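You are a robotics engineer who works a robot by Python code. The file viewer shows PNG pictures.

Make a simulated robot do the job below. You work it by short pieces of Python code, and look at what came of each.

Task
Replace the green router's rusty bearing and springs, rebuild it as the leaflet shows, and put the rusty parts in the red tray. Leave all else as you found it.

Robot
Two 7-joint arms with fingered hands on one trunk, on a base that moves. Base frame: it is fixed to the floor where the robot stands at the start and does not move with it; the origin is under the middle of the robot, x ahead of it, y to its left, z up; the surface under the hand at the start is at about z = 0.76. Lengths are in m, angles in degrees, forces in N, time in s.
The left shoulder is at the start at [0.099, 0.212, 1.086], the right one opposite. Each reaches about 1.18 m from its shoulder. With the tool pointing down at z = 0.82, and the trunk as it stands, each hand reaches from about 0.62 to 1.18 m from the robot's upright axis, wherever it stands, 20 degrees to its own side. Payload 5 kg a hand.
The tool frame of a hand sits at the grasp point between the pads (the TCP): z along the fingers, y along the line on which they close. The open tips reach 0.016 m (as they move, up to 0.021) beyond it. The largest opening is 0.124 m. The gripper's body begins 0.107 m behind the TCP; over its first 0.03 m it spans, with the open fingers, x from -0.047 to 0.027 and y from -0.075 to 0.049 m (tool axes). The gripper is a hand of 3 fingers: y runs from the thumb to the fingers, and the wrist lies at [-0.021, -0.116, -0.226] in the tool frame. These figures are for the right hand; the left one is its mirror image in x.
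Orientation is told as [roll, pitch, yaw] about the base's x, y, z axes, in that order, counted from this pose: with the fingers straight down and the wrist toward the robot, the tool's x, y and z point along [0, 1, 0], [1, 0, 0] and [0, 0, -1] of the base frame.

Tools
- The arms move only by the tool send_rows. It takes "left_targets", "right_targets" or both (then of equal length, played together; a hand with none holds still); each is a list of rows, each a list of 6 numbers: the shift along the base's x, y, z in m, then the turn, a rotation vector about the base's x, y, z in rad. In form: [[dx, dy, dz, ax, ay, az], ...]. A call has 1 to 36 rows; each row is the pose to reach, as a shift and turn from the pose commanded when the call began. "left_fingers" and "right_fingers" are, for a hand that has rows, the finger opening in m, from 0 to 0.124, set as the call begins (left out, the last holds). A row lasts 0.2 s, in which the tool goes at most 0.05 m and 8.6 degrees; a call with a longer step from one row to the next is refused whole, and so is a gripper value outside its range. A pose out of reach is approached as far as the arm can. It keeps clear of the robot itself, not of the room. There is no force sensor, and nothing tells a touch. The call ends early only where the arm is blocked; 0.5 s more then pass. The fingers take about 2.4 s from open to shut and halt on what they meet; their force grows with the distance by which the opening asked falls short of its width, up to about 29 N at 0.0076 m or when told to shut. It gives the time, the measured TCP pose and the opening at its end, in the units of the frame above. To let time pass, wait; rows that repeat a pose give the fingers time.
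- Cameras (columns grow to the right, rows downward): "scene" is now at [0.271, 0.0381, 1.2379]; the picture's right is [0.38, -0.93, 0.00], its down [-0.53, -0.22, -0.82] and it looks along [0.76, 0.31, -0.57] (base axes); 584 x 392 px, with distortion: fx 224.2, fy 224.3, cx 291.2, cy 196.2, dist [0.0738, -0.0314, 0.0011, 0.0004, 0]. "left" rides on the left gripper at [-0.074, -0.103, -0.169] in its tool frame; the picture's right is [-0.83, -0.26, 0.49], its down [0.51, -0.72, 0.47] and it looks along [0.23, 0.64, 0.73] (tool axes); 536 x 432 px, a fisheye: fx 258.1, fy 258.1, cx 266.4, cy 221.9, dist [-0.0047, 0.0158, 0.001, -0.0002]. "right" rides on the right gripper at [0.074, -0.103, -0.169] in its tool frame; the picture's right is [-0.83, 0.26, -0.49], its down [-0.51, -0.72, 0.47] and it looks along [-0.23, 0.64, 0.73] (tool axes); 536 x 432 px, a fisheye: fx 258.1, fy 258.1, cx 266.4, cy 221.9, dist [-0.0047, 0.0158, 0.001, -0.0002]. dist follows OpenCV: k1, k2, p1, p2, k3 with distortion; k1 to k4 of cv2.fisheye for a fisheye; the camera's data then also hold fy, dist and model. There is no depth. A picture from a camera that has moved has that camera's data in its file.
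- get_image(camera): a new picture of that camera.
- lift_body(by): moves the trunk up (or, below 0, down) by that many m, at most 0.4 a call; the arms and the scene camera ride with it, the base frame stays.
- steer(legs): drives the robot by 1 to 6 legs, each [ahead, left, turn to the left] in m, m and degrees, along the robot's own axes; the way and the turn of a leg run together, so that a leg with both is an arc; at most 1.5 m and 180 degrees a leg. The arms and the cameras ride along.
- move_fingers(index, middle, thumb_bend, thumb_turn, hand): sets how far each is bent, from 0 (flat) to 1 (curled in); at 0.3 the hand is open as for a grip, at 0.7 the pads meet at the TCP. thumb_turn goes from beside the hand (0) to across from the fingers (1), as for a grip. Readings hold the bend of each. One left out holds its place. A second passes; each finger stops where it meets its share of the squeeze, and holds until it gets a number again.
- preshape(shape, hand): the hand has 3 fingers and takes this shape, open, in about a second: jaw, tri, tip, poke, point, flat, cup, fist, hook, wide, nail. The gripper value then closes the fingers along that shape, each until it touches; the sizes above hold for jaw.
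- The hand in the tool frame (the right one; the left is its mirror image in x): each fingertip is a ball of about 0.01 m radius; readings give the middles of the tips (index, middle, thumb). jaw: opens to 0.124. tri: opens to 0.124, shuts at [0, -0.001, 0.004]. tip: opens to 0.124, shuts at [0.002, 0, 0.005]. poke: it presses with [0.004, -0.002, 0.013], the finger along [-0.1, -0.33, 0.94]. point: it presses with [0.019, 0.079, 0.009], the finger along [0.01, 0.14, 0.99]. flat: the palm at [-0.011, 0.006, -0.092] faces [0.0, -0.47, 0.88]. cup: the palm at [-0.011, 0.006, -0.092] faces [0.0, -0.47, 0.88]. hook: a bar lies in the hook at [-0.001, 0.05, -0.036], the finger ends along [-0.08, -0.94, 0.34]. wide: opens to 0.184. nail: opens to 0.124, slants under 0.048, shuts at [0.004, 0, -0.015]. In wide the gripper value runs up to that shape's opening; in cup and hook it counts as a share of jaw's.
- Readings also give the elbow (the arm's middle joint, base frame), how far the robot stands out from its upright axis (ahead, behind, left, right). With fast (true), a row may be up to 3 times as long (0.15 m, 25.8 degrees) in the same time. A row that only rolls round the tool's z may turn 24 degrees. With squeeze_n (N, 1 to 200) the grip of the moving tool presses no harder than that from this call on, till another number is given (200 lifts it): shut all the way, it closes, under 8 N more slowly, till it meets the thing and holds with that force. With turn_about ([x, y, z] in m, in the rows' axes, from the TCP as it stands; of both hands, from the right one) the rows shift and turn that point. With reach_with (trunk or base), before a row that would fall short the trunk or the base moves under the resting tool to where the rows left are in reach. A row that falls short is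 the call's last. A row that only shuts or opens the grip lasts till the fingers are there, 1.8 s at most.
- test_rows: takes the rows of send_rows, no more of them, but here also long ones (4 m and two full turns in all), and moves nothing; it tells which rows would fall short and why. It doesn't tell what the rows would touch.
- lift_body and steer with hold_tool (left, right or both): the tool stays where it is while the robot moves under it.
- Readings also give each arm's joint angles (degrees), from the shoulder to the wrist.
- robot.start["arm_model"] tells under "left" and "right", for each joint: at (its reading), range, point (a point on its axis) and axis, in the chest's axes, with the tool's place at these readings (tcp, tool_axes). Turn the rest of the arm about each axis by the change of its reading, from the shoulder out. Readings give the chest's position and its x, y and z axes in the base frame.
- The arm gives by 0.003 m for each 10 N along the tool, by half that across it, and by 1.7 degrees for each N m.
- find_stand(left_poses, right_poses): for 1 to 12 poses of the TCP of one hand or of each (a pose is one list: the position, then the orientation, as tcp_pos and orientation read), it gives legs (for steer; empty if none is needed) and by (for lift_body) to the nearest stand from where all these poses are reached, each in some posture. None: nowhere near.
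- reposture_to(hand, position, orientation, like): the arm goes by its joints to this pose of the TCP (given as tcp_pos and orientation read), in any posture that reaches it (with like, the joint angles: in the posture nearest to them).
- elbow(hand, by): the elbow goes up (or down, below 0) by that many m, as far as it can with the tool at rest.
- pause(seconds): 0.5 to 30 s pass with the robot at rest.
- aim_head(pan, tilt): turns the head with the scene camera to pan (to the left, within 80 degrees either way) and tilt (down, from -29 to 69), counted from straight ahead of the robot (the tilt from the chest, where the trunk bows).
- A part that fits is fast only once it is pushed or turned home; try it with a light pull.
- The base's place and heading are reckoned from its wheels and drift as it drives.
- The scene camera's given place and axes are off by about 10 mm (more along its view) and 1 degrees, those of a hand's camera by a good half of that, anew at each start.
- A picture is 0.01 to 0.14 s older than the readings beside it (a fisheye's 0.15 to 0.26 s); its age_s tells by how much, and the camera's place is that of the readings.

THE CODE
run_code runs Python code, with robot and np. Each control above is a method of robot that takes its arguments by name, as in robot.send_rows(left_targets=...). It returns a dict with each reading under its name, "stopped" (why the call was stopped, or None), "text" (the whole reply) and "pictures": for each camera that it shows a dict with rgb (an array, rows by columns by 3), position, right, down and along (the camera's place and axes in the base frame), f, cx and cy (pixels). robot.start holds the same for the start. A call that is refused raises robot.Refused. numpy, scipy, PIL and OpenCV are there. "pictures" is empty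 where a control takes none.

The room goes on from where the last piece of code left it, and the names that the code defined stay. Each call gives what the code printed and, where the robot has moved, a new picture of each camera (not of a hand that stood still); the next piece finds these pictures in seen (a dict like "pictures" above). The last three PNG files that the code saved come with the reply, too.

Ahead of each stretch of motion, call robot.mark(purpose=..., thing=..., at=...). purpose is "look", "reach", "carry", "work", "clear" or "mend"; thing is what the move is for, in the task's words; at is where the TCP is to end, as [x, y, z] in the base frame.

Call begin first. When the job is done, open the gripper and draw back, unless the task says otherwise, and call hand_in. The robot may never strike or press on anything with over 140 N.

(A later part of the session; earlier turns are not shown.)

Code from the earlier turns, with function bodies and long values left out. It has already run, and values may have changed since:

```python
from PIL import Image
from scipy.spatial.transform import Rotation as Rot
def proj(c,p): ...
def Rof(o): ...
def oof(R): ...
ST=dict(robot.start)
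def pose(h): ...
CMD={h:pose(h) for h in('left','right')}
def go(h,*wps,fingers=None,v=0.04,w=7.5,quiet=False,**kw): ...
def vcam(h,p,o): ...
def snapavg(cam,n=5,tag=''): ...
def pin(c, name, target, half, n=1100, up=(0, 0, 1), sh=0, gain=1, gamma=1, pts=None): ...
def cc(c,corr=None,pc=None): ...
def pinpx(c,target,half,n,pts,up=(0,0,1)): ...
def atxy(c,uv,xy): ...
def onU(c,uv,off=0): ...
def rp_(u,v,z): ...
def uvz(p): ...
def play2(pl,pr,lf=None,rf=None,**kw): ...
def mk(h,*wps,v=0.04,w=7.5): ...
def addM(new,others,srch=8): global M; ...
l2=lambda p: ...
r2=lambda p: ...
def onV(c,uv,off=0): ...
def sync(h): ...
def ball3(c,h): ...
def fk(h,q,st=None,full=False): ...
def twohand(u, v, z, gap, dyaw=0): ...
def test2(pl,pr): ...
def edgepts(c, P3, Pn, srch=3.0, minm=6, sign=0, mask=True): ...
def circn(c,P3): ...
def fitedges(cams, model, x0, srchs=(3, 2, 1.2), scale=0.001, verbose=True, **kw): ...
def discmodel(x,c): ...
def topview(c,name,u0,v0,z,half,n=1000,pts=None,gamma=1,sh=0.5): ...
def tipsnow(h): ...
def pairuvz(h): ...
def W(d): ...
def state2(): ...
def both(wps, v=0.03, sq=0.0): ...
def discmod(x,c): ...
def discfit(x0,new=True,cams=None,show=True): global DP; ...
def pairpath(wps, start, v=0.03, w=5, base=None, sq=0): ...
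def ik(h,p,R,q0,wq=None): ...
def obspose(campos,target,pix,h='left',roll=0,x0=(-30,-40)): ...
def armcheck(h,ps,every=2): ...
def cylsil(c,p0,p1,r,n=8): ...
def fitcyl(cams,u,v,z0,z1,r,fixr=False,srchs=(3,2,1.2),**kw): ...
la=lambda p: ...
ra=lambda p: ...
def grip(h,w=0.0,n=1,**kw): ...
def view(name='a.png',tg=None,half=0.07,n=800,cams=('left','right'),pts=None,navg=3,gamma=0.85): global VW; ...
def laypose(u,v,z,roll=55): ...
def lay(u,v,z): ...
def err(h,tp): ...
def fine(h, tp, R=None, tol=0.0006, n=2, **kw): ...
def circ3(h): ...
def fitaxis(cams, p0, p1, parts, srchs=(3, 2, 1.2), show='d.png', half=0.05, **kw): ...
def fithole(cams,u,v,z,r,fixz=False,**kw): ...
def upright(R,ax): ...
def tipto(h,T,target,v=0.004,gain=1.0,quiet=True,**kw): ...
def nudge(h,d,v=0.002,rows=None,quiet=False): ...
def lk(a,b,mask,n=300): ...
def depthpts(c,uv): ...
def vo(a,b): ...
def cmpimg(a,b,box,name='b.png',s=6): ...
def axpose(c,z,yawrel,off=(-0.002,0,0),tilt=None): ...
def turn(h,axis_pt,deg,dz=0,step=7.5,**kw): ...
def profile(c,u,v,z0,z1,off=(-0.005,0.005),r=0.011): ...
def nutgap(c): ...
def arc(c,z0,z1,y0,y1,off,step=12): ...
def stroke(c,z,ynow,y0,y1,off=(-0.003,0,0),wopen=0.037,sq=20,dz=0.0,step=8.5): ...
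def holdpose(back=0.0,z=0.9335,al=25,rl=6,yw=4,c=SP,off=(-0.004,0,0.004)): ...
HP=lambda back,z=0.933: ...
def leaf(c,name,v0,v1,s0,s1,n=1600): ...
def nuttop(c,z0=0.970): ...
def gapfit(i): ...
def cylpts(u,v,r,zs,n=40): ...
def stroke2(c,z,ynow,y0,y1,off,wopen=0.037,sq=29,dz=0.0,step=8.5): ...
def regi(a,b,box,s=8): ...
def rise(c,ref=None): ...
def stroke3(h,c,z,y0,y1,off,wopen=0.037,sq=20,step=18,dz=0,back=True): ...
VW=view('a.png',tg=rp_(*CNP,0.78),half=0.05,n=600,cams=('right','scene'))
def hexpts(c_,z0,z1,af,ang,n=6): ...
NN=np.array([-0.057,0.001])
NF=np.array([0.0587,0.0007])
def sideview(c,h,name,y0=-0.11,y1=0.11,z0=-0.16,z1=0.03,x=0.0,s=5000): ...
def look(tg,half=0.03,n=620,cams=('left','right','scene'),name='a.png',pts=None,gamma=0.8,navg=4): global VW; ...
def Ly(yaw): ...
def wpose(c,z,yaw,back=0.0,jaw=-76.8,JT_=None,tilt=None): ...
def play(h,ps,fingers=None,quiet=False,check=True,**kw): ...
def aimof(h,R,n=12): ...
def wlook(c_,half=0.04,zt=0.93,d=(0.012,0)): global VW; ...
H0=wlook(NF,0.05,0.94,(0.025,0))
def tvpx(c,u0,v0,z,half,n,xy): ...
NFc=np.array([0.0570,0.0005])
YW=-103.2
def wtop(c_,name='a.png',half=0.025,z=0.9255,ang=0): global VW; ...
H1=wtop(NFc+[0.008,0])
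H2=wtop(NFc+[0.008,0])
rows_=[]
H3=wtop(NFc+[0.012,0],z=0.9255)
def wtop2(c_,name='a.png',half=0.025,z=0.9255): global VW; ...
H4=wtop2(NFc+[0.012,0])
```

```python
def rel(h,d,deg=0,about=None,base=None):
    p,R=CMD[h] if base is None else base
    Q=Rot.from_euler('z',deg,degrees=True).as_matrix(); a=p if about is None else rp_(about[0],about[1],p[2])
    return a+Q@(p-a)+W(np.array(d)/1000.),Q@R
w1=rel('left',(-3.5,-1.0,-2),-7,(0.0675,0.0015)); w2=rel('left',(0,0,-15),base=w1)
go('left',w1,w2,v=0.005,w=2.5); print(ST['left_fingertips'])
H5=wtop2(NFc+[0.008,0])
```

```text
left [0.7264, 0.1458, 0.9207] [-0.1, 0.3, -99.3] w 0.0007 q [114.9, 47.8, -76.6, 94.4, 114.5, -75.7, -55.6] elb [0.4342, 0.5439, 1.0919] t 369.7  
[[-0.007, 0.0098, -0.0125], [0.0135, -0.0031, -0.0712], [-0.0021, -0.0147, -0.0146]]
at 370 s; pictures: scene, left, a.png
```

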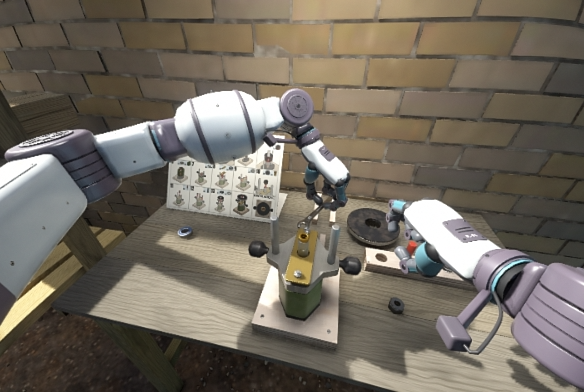

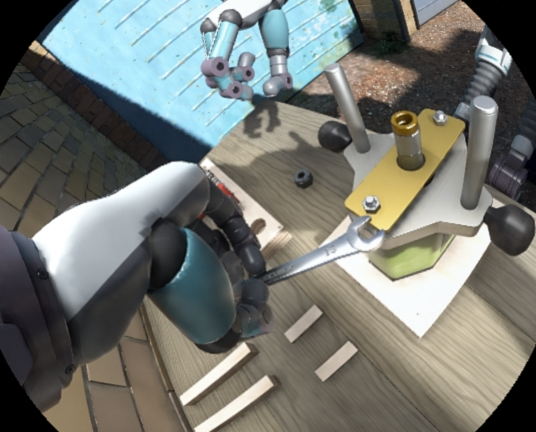

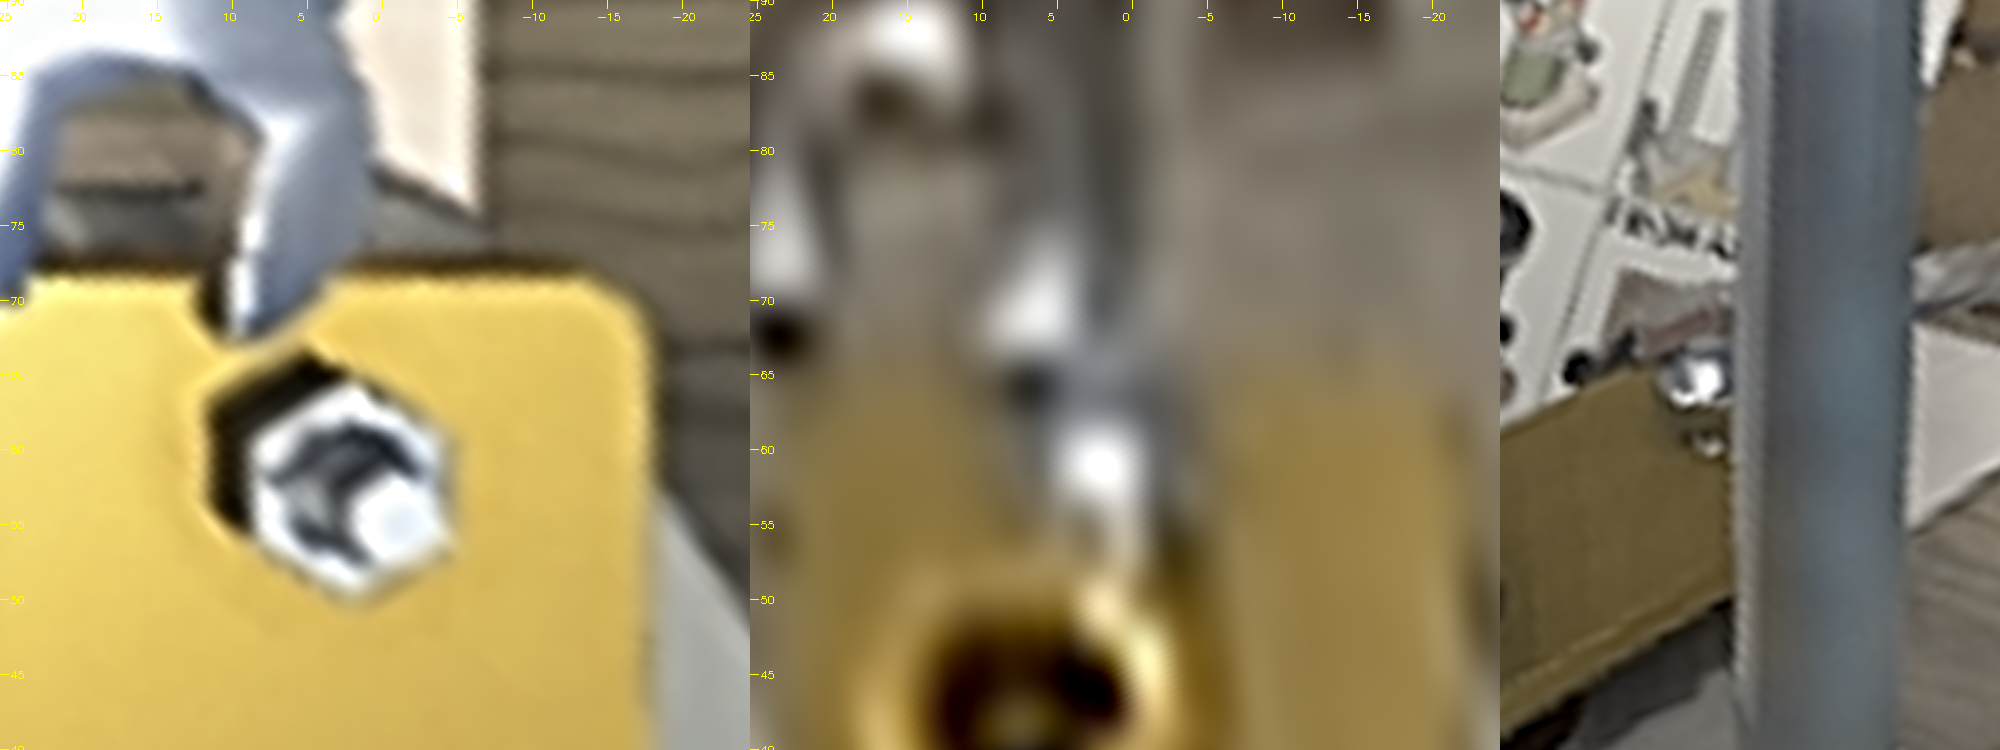

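```python
pn=uvz(CMD['left'][0]+CMD['left'][1]@np.array([-0.0045,-0.0025,0]))[:2]
go('left',rel('left',(0,0,1.5),7.6,pn),w=2.0); print(ST['left_fingertips'])
H6=wtop2(NFc+[0.008,0])
```

```text
left [0.7283, 0.1459, 0.9219] [-0.2, 0.2, -92.0] w 0.0007 q [114.9, 49.3, -76.5, 96.6, 112.1, -71.9, -48.4] elb [0.4253, 0.554, 1.0953] t 371.0  
[[-0.0068, 0.0111, -0.0128], [0.0135, -0.0031, -0.0712], [-0.0021, -0.0147, -0.0146]]
at 371 s; pictures: scene, left, a.png
```

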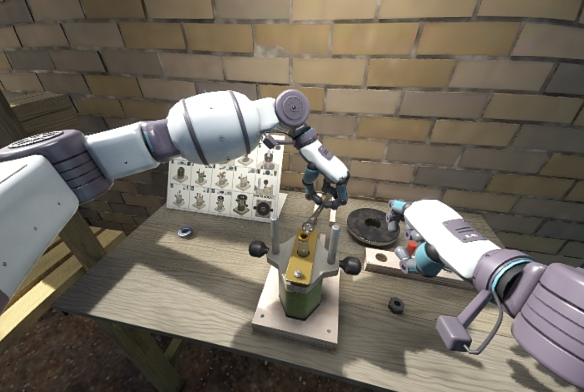

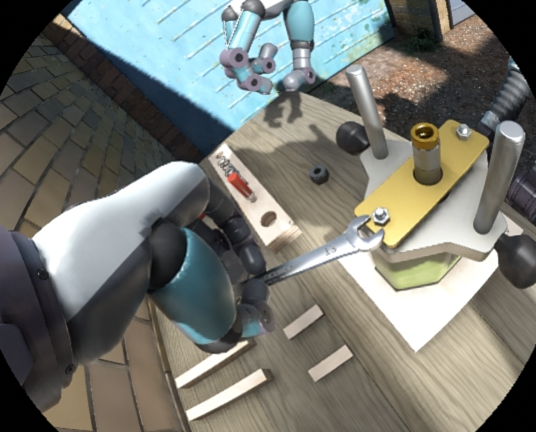

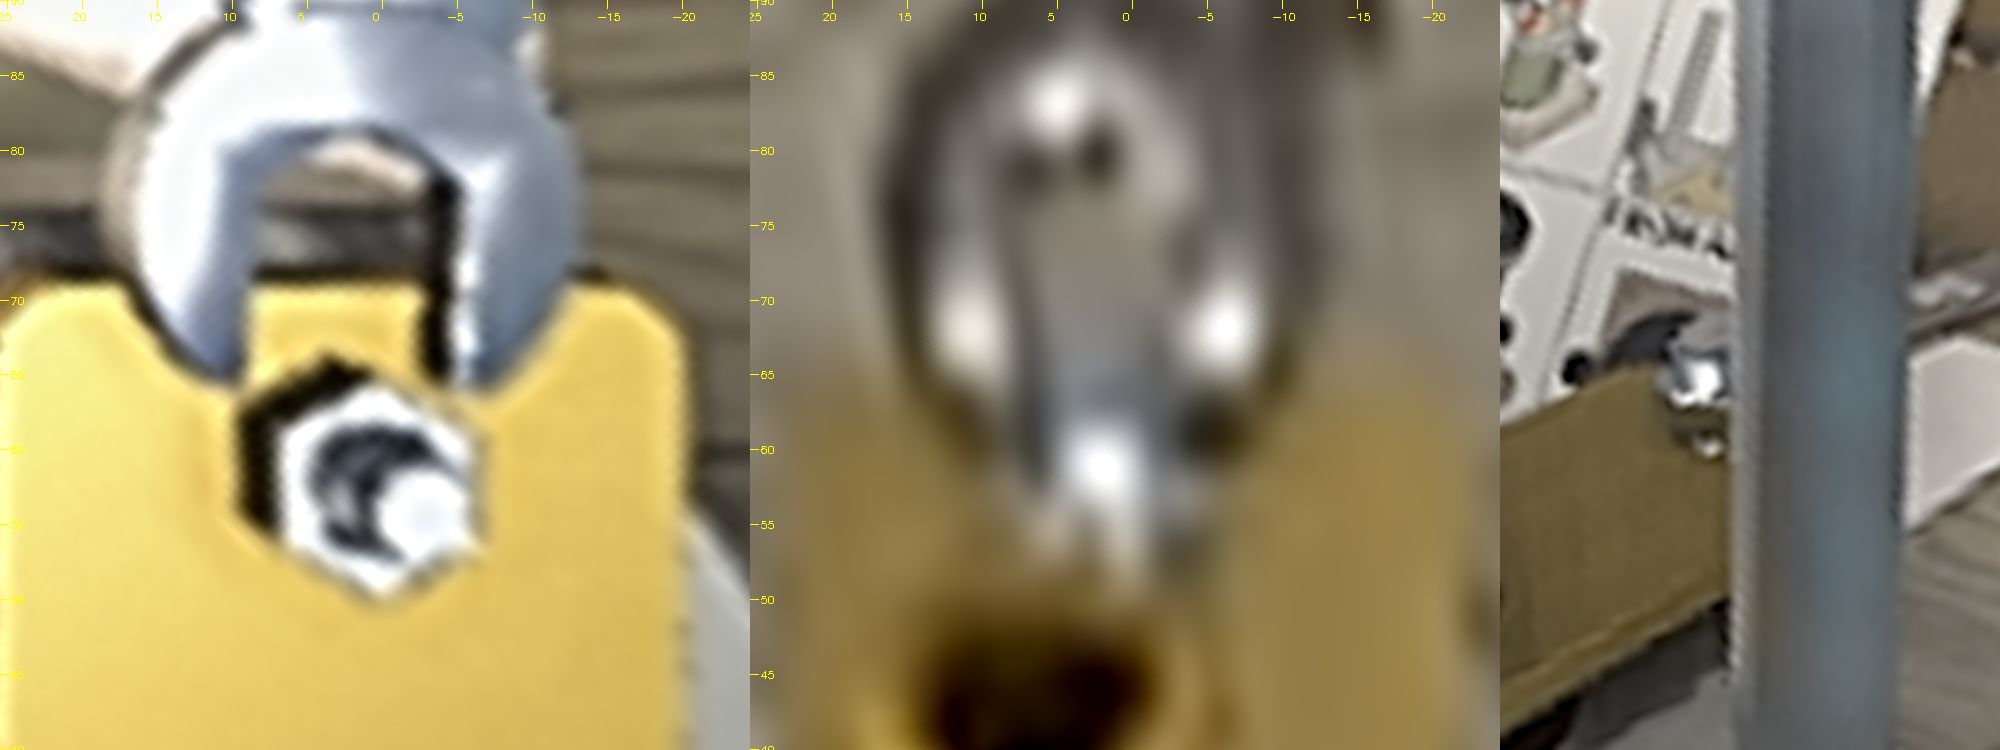

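```python
go('left',rel('left',(-1.5,-1.1,0)),rel('left',(-8,-1.1,0)),v=0.002); print(ST['left_fingertips'])
H7=wtop2(NFc+[0.004,0]); cmpimg(H6['left'],H7['left'],(300,180,400,260),'c.png',8)
```

```text
left [0.7206, 0.1425, 0.9212] [-0.1, 0.2, -92.2] w 0.0007 q [114.9, 49.9, -77.3, 98.0, 112.1, -71.0, -47.9] elb [0.422, 0.5559, 1.0975] t 372.5  
[[-0.0072, 0.0103, -0.0134], [0.0135, -0.0031, -0.0712], [-0.0021, -0.0147, -0.0146]]
at 373 s; pictures: scene, left, a.png, c.png
```

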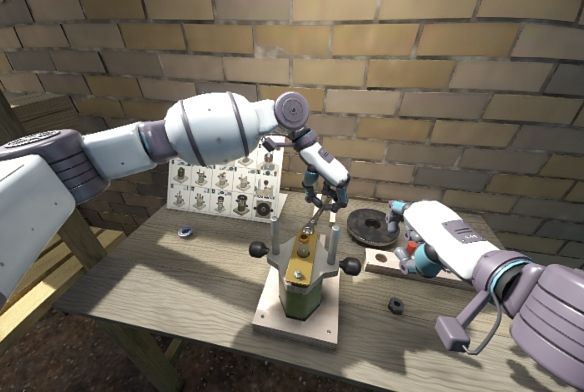

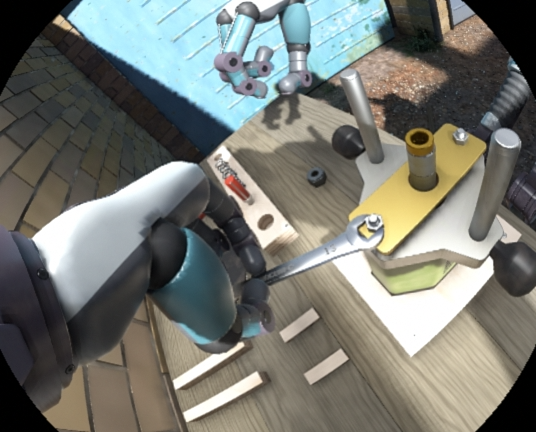

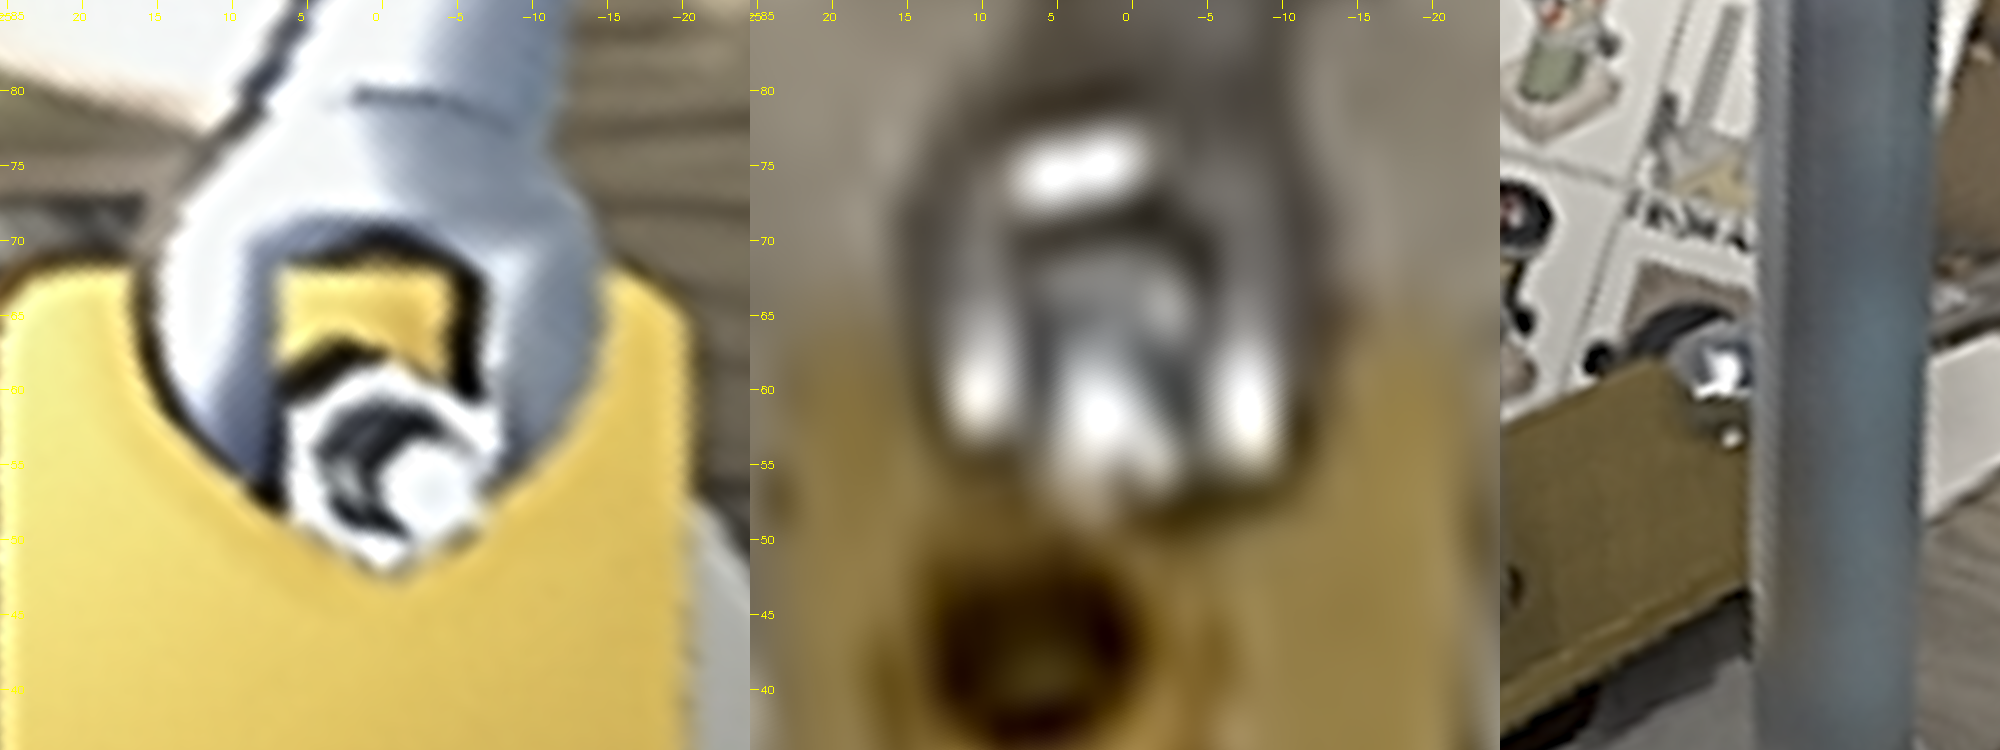

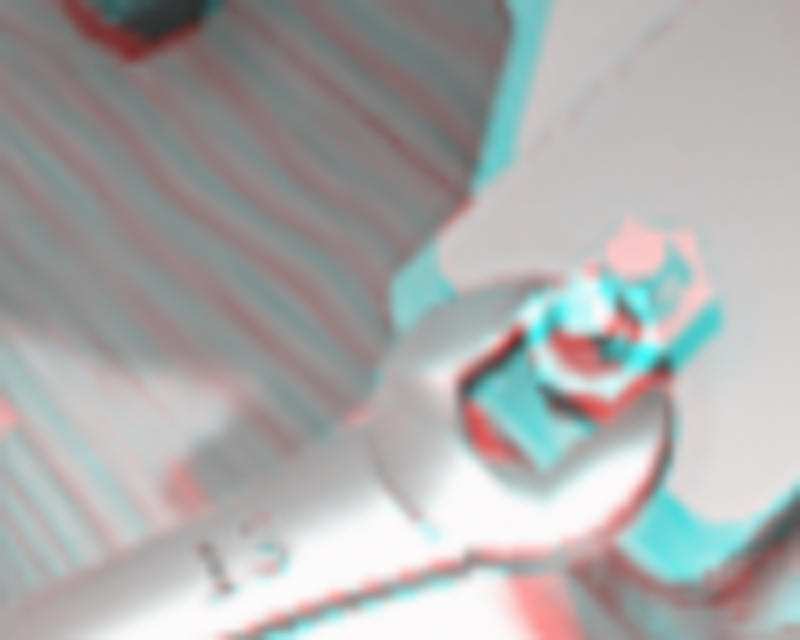

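```python
go('left',rel('left',(-8,0,0)),v=0.003)
H8=snapavg('left',3); RH8=snapavg('right',3); WSEAT=CMD['left']
robot.mark(purpose='work',thing='far nut',at=[float(x) for x in CMD['left'][0]])
NFw=np.array([0.0573,0.0005])
def wturn(c_,deg,step=3,dz=0):
    n=int(np.ceil(abs(deg)/step)); b=CMD['left']; play('left',[rel('left',(0,0,dz*(i+1)/n),deg*(i+1)/n,c_,b) for i in range(n)]); print(ST['left_fingertips'],((pose('left')[0]-CMD['left'][0])*1000).round(1))
wturn(NFw,20)
H9=wtop2(NFc+[0.004,0]); cmpimg(RH8,H9['right'],(0,70,200,300),'c.png',4)
topview(cc(H8),'b.png',0.061,0.0005,0.9255,0.025,600,gamma=1.25,sh=1.0)
```

```text
left [0.7126, 0.1411, 0.9221] [0.0, 0.2, -92.2] w 0.0011 q [114.8, 50.4, -77.1, 99.5, 111.8, -70.7, -47.1] elb [0.4187, 0.5605, 1.096] t 373.7  
left [0.7103, 0.175, 0.9233] [0.1, 0.1, -72.2] w 0.0011 q [115.2, 57.3, -78.6, 106.1, 103.0, -62.0, -27.2] elb [0.3763, 0.5944, 1.108] t 375.4  
[[-0.006, 0.0114, -0.0129], [0.0135, -0.0031, -0.0712], [-0.0028, -0.0158, -0.0143]] [ 0.3 -0.2  0.8]
at 375 s; pictures: scene, left, a.png, c.png, b.png
```

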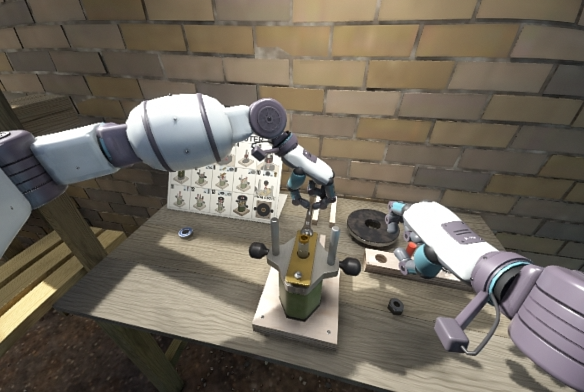

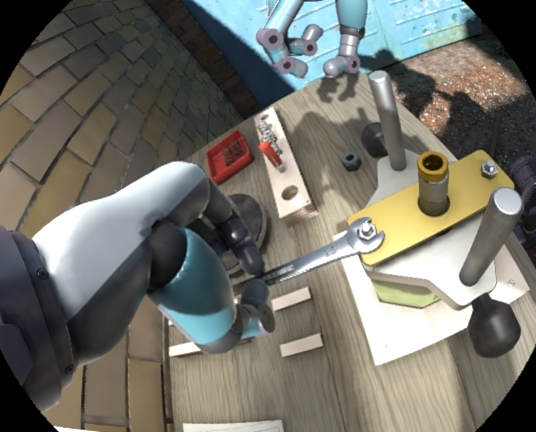

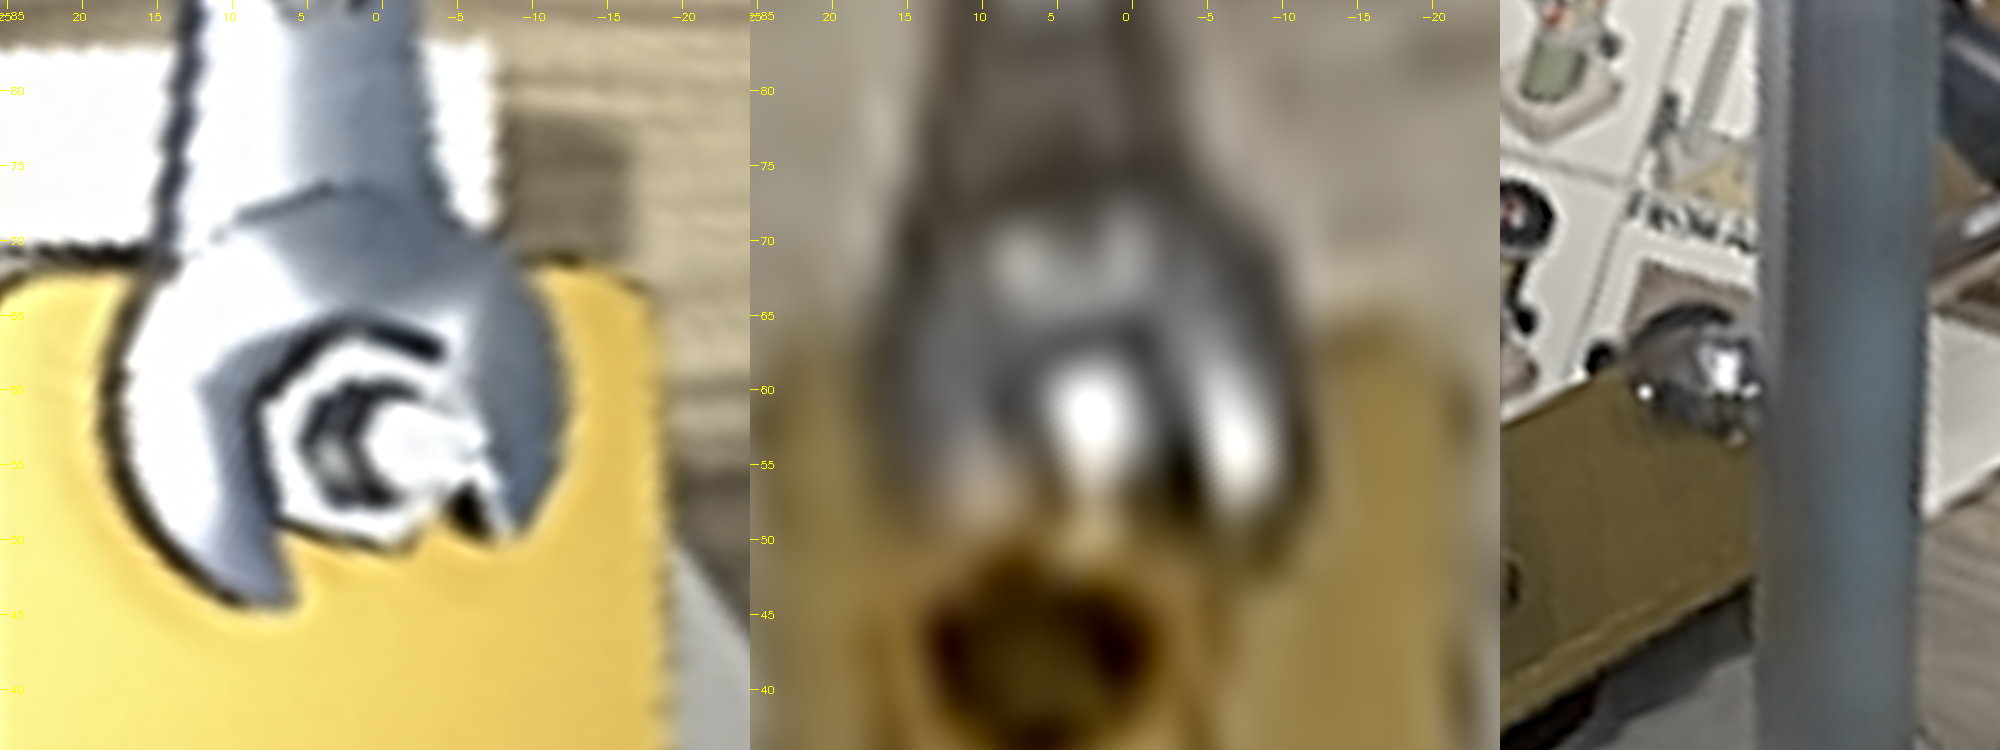

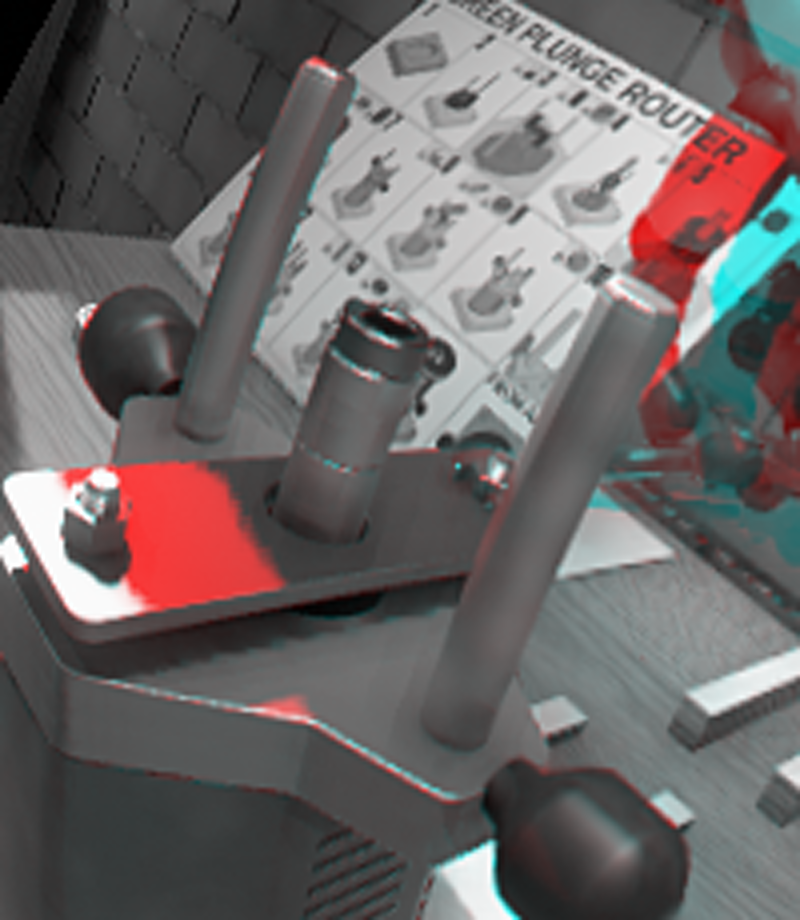

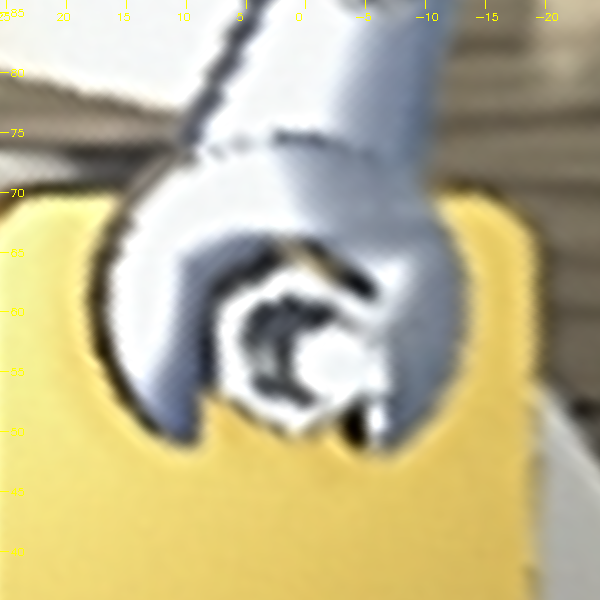

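```python
wturn(NFw,62,step=5)
H10=wtop2(NFc+[0.004,0.004]); cmpimg(RH8,H10['right'],(0,70,200,300),'c.png',4)
```

```text
left [0.6367, 0.2489, 0.921] [-0.2, 0.0, -9.8] w 0.0012 q [117.1, 71.5, -81.8, 131.4, 60.6, -69.6, 54.8] elb [0.2721, 0.6541, 1.121] t 378.4  
[[-0.006, 0.0114, -0.0129], [0.0136, -0.0017, -0.0708], [-0.0029, -0.0157, -0.0155]] [-1.1  0.8 -1.5]
at 378 s; pictures: scene, left, a.png, c.png
```

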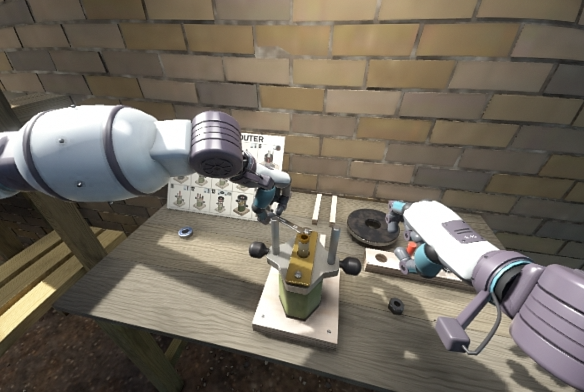

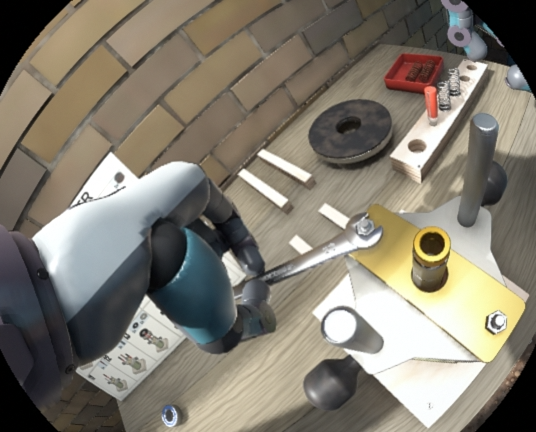

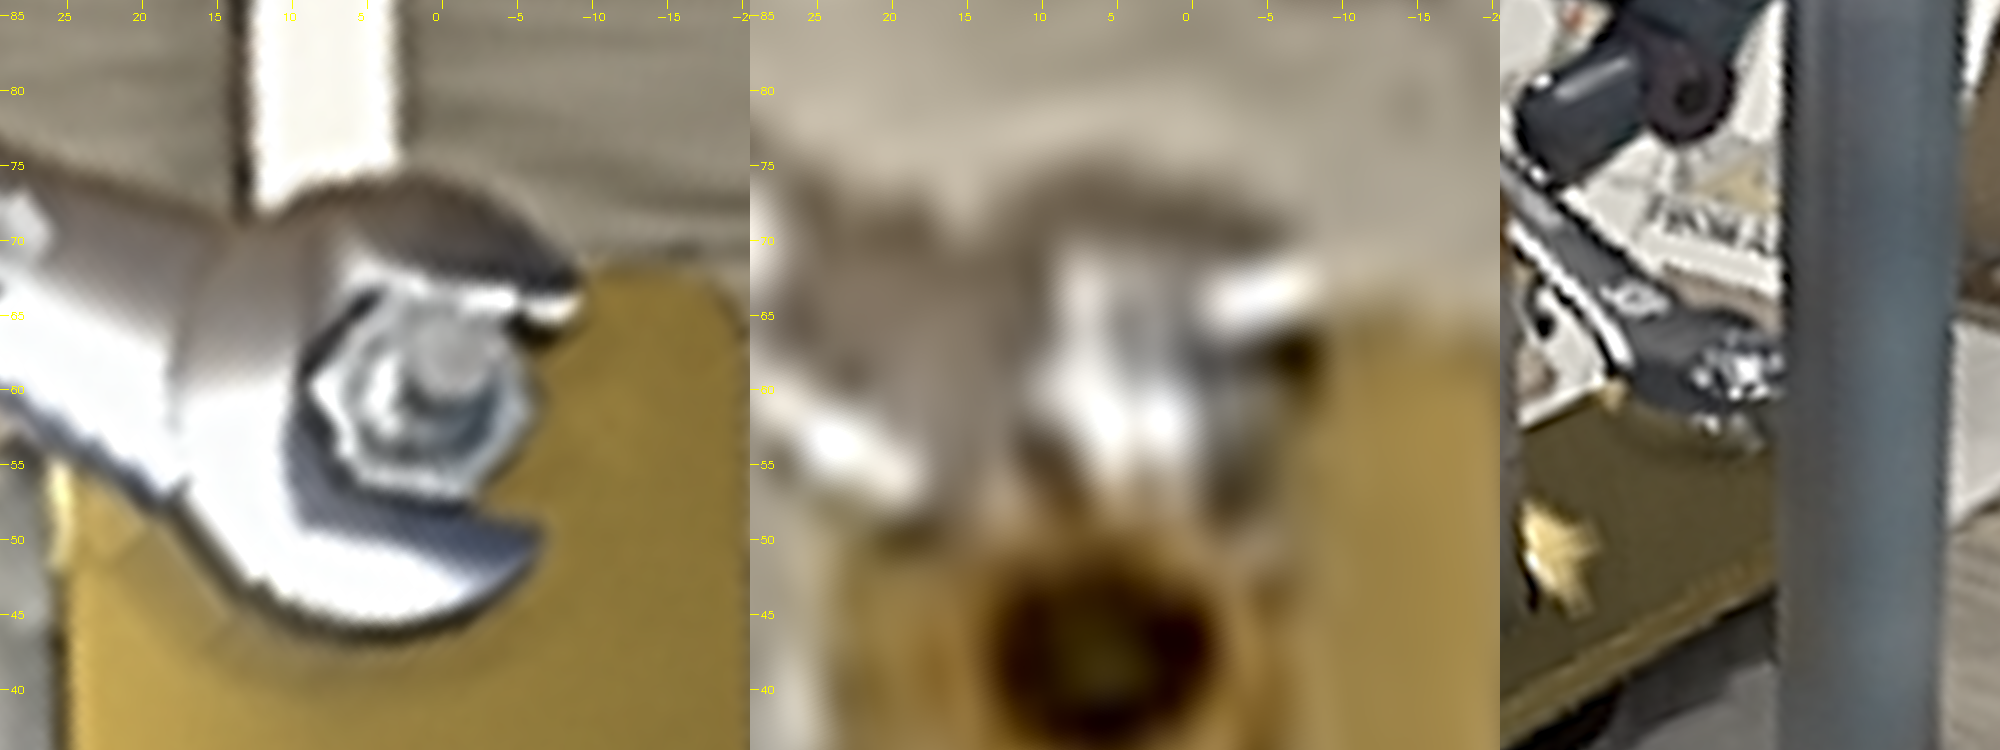

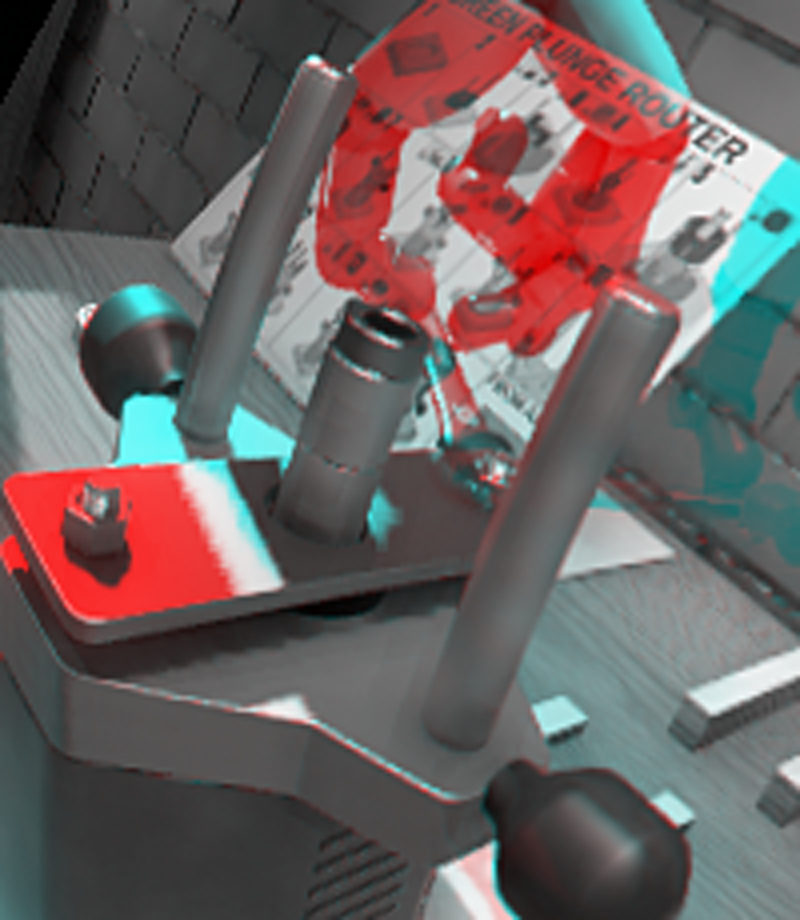

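```python
p,R=WSEAT; JT=R.T@(rp_(*NFw,p[2])-p); JA=180-(oof(R)[2]-10.6); print(JT,oof(R),JA,p[2])
def wp_(c,z,jawdir,back=0.0):
    d=np.radians(jawdir); return axpose(np.array(c)-back*np.array([np.cos(d),np.sin(d)]),z,jawdir-JA,JT)
q0=np.array(ST['left_joint angles'])
for seq in (range(260,361+60,20),range(260,-21,-20)):
    q=q0
    for a in seq:
        q,e=ik('left',*wp_(NN,0.921,a),q); print(a,'yaw',round(a-JA),q.round(0),round(e,1))
print(robot.find_stand(left_poses=[[*map(float,wp_(NN,0.921,a)[0]),*map(float,oof(wp_(NN,0.921,a)[1]))] for a in (300,330,360)])['text'])
```

```text
[-0.0993 -0.0074  0.    ] [  0.   0. -92.] 282.59999999999997 0.9224999999999999
260 yaw -23 [119.  76. -83. 144.  62. -72.  59.] 14.6
280 yaw -3 [ 170.   63. -138.  144.   65.  -69.   90.] 52.0
300 yaw 17 [ 170.   49. -137.  144.   75.  -79.  117.] 73.2
320 yaw 37 [ 170.   33. -136.  144.   88.  -84.  146.] 70.7
340 yaw 57 [ 170.   22. -133.  144.  102.  -83.  169.] 47.0
360 yaw 77 [ 170.   23. -133.  140.  114.  -82.  172.] 59.3
380 yaw 97 [ 170.    9. -141.  128.  134.  -76.  172.] 89.9
400 yaw 117 [ 170.    0. -147.  119.  153.  -73.  172.] 102.6
420 yaw 137 [ 170.    1. -147.  114.  164.  -75.  172.] 134.3
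260 yaw -23 [119.  76. -83. 144.  62. -72.  59.] 14.6
240 yaw -43 [118.  76. -83. 139.  70. -61.  36.] 0.0
220 yaw -63 [118.  71. -82. 131.  84. -56.   9.] 0.0
200 yaw -83 [116.  65. -80. 124.  98. -58. -15.] 0.0
180 yaw -103 [115.  57. -78. 118. 108. -65. -36.] 0.0
160 yaw -123 [114.  50. -77. 114. 115. -74. -52.] 0.0
140 yaw -143 [114.  44. -77. 111. 119. -82. -65.] 0.0
120 yaw -163 [114.  38. -78. 111. 122. -91. -77.] 0.0
100 yaw -183 [114.  34. -78. 113. 123. -99. -87.] 0.0
80 yaw -203 [ 115.   30.  -79.  117.  123. -107.  -97.] 0.0
60 yaw -223 [ 115.   28.  -80.  123.  122. -114. -107.] 0.0
40 yaw -243 [ 122.   29.  -87.  130.  121. -115. -123.] 0.0
20 yaw -263 [ 129.   30.  -94.  138.  115. -115. -140.] 0.0
0 yaw -283 [ 136.   33. -100.  144.  107. -115. -160.] 9.7
-20 yaw -303 [ 140.   29. -106.  144.  100. -115. -172.] 63.9
legs: []
by: -0.3
at 378 s; pictures: scene
```

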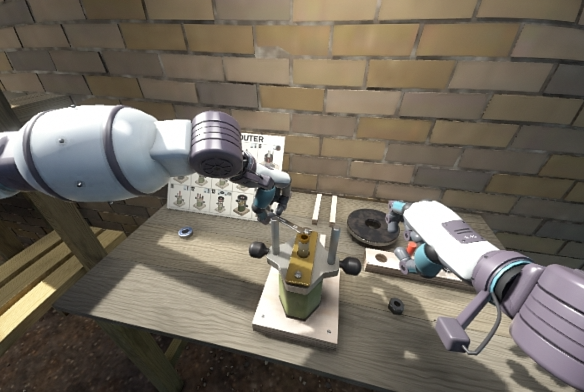

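```python
robot.mark(purpose='clear',thing='far nut',at=[float(x) for x in wp_(NFw,0.95,262,0.022)[0]])
go('left',wp_(NFw,0.9225,261,0.006),wp_(NFw,0.9235,261,0.02),wp_(NFw,0.945,261,0.024),v=0.006)
H11=snapavg('left',3); print(ST['left_fingertips'])
NNw=np.array([-0.0572,0.001])
wl=[wp_((0.068,0.025),1.0,248),wp_((0.07,0.015),1.045,222),wp_((0.035,-0.01),1.05,170),wp_((-0.03,-0.015),1.05,112),wp_((-0.068,-0.02),1.02,70),wp_(NNw,0.955,60,0.024)]
pl=mk('left',*wl,v=0.022,w=7.0)
OBR3=(rp_(0.0,-0.37,0.98),Rof([0,-38,62])); cv=vcam('right',*OBR3); print(proj(cv,np.array([rp_(*NN,0.925),rp_(*NF,0.925)])),uvz(cv['position']))
pr=mk('right',OBR3,v=0.018,w=3)
print(len(pl),len(pr)); ok=test2(pl,pr); armcheck('left',pl,5)
topview(cc(H11),'a.png',0.06,0.005,0.9255,0.035,700,gamma=1.25,sh=1.0)
```

```text
left [0.6376, 0.2713, 0.9454] [0.1, 0.1, -10.7] w 0.0013 q [118.2, 73.8, -79.7, 130.4, 65.0, -69.7, 49.7] elb [0.2564, 0.6617, 1.1333] t 380.5  
[[-0.0066, 0.0105, -0.014], [0.0136, -0.0017, -0.0708], [-0.0052, -0.0163, -0.0155]]
[[112.1412 152.2734]
 [162.7861 172.6295]] [-0.1739 -0.4688  1.048 ]
33 13
33 left hand would fall short: row 28, 29, 30, 31, 32, 33 (row 28: joint 4 at its end (1 is at the shoulder); short by 0.012 m and 207.0 degrees; another posture of the arm reaches the last pose; with reach_with the robot looks for a place from which the rows are in reach)
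left fingertips at the last pose, as now bent (base frame): [[0.428, 0.038, 0.969], [0.428, 0.016, 1.026], [0.45, 0.024, 0.97]]
right fingertips at the last pose, as now bent (base frame): [[0.626, -0.213, 1.005], [0.618, -0.262, 1.023], [0.61, -0.246, 0.979]]
[119.  73. -79. 129.  68. -69.  46.] 0.0 elb [-0.2   0.57  1.13] wr [0.01 0.18 1.18] tcp [0.11 0.11 0.96]
[123.  66. -74. 115.  92. -67.   8.] 0.0 elb [-0.14  0.53  1.15] wr [0.1  0.18 1.26] tcp [0.15 0.07 1.03]
[121.  55. -70. 105. 110. -74. -26.] 0.0 elb [-0.08  0.47  1.14] wr [0.16 0.12 1.27] tcp [ 0.14 -0.    1.05]
[120.  43. -68.  99. 120. -87. -52.] 0.0 elb [-0.03  0.39  1.13] wr [0.18 0.02 1.28] tcp [ 0.1  -0.06  1.05]
[119.  35. -68. 102. 128. -99. -69.] 0.0 elb [0.   0.32 1.12] wr [ 0.13 -0.07  1.28] tcp [ 0.02 -0.1   1.05]
[ 118.   28.  -68.  110.  132. -110.  -84.] 0.0 elb [0.02 0.27 1.11] wr [ 0.04 -0.15  1.26] tcp [-0.07 -0.11  1.04]
[ 117.   25.  -74.  121.  130. -115.  -99.] 0.0 elb [0.02 0.24 1.1 ] wr [-0.06 -0.18  1.21] tcp [-0.14 -0.09  0.98]
[ 116.   25.  -76.  122.  126. -115. -103.] 0.0 elb [0.02 0.24 1.09] wr [-0.07 -0.18  1.18] tcp [-0.14 -0.09  0.96]
at 381 s; pictures: scene, left, a.png
```

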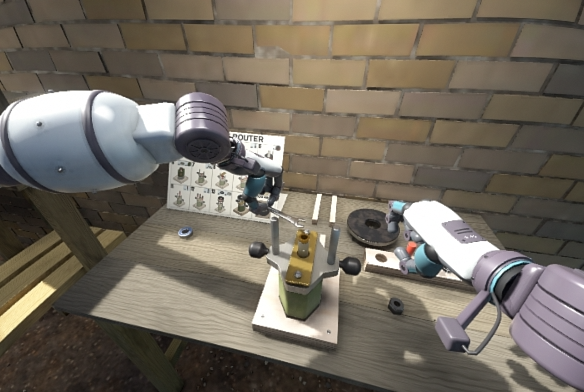

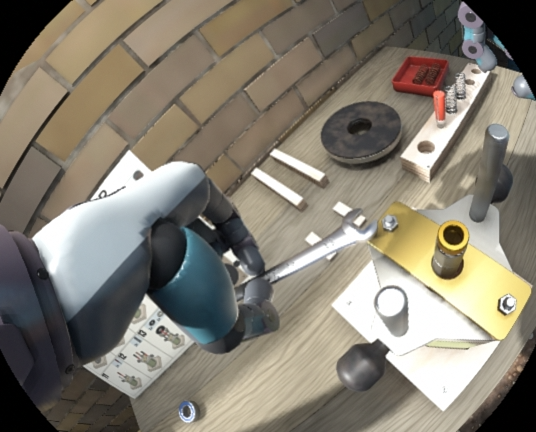

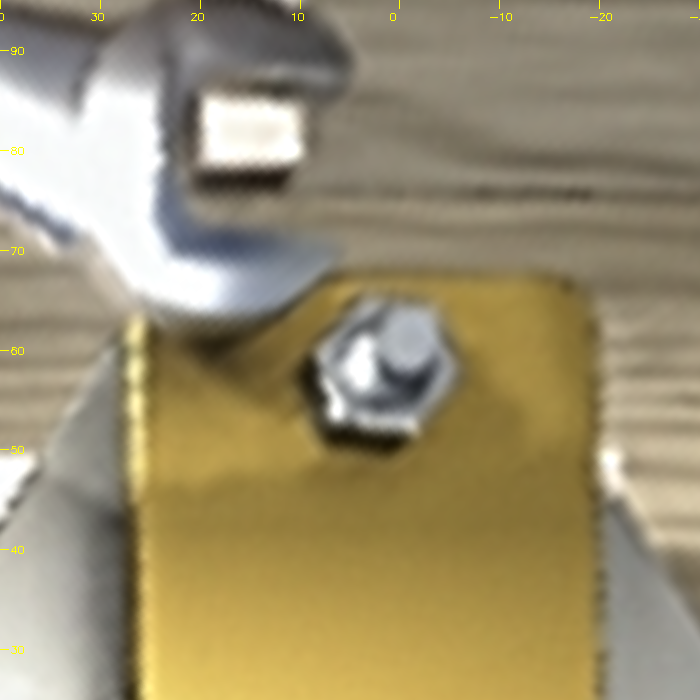

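```python
def torows(h,ps):
    p0,R_=CMD[h]; out=[]; prev=np.zeros(3)
    for p,R in ps:
        rv=Rot.from_matrix(R@R_.T).as_rotvec(); n=np.linalg.norm(rv)
        if n>1e-6:
            alt=rv-2*np.pi*rv/n
            if np.linalg.norm(alt-prev)<np.linalg.norm(rv-prev): rv=alt
        prev=rv; out.append(list(map(float,np.r_[p-p0,rv])))
    return out
robot.mark(purpose='carry',thing='spanner',at=[float(x) for x in pl[-1][0]])
if test2(pl,pr):
    play2(pl,pr); print(ST['left_fingertips'])
    H12=wtop2(NNw+[-0.01,-0.012],half=0.04)
```

```text
33 every row is in reach
left fingertips at the last pose, as now bent (base frame): [[0.428, 0.038, 0.969], [0.428, 0.016, 1.026], [0.45, 0.024, 0.97]]
right fingertips at the last pose, as now bent (base frame): [[0.626, -0.213, 1.005], [0.618, -0.262, 1.023], [0.61, -0.246, 0.979]]
left [0.4329, 0.0274, 0.9548] [0.1, 0.1, 148.0] w 0.0 q [130.7, 26.2, -91.7, 122.5, 130.0, -103.3, -112.6] elb [0.5298, 0.3932, 1.1942] t 387.9  
right [0.6268, -0.2221, 0.9814] [0.1, -38.3, 62.1] w 0.0261 q [105.9, 84.0, -78.5, 122.9, 148.6, -25.4, -67.2] elb [0.172, -0.6832, 1.12] t 387.9  
[[-0.0072, 0.005, -0.0151], [0.0133, -0.0031, -0.0685], [0.0002, -0.0088, -0.0169]]
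at 396 s; pictures: scene, right, left, a.png
```

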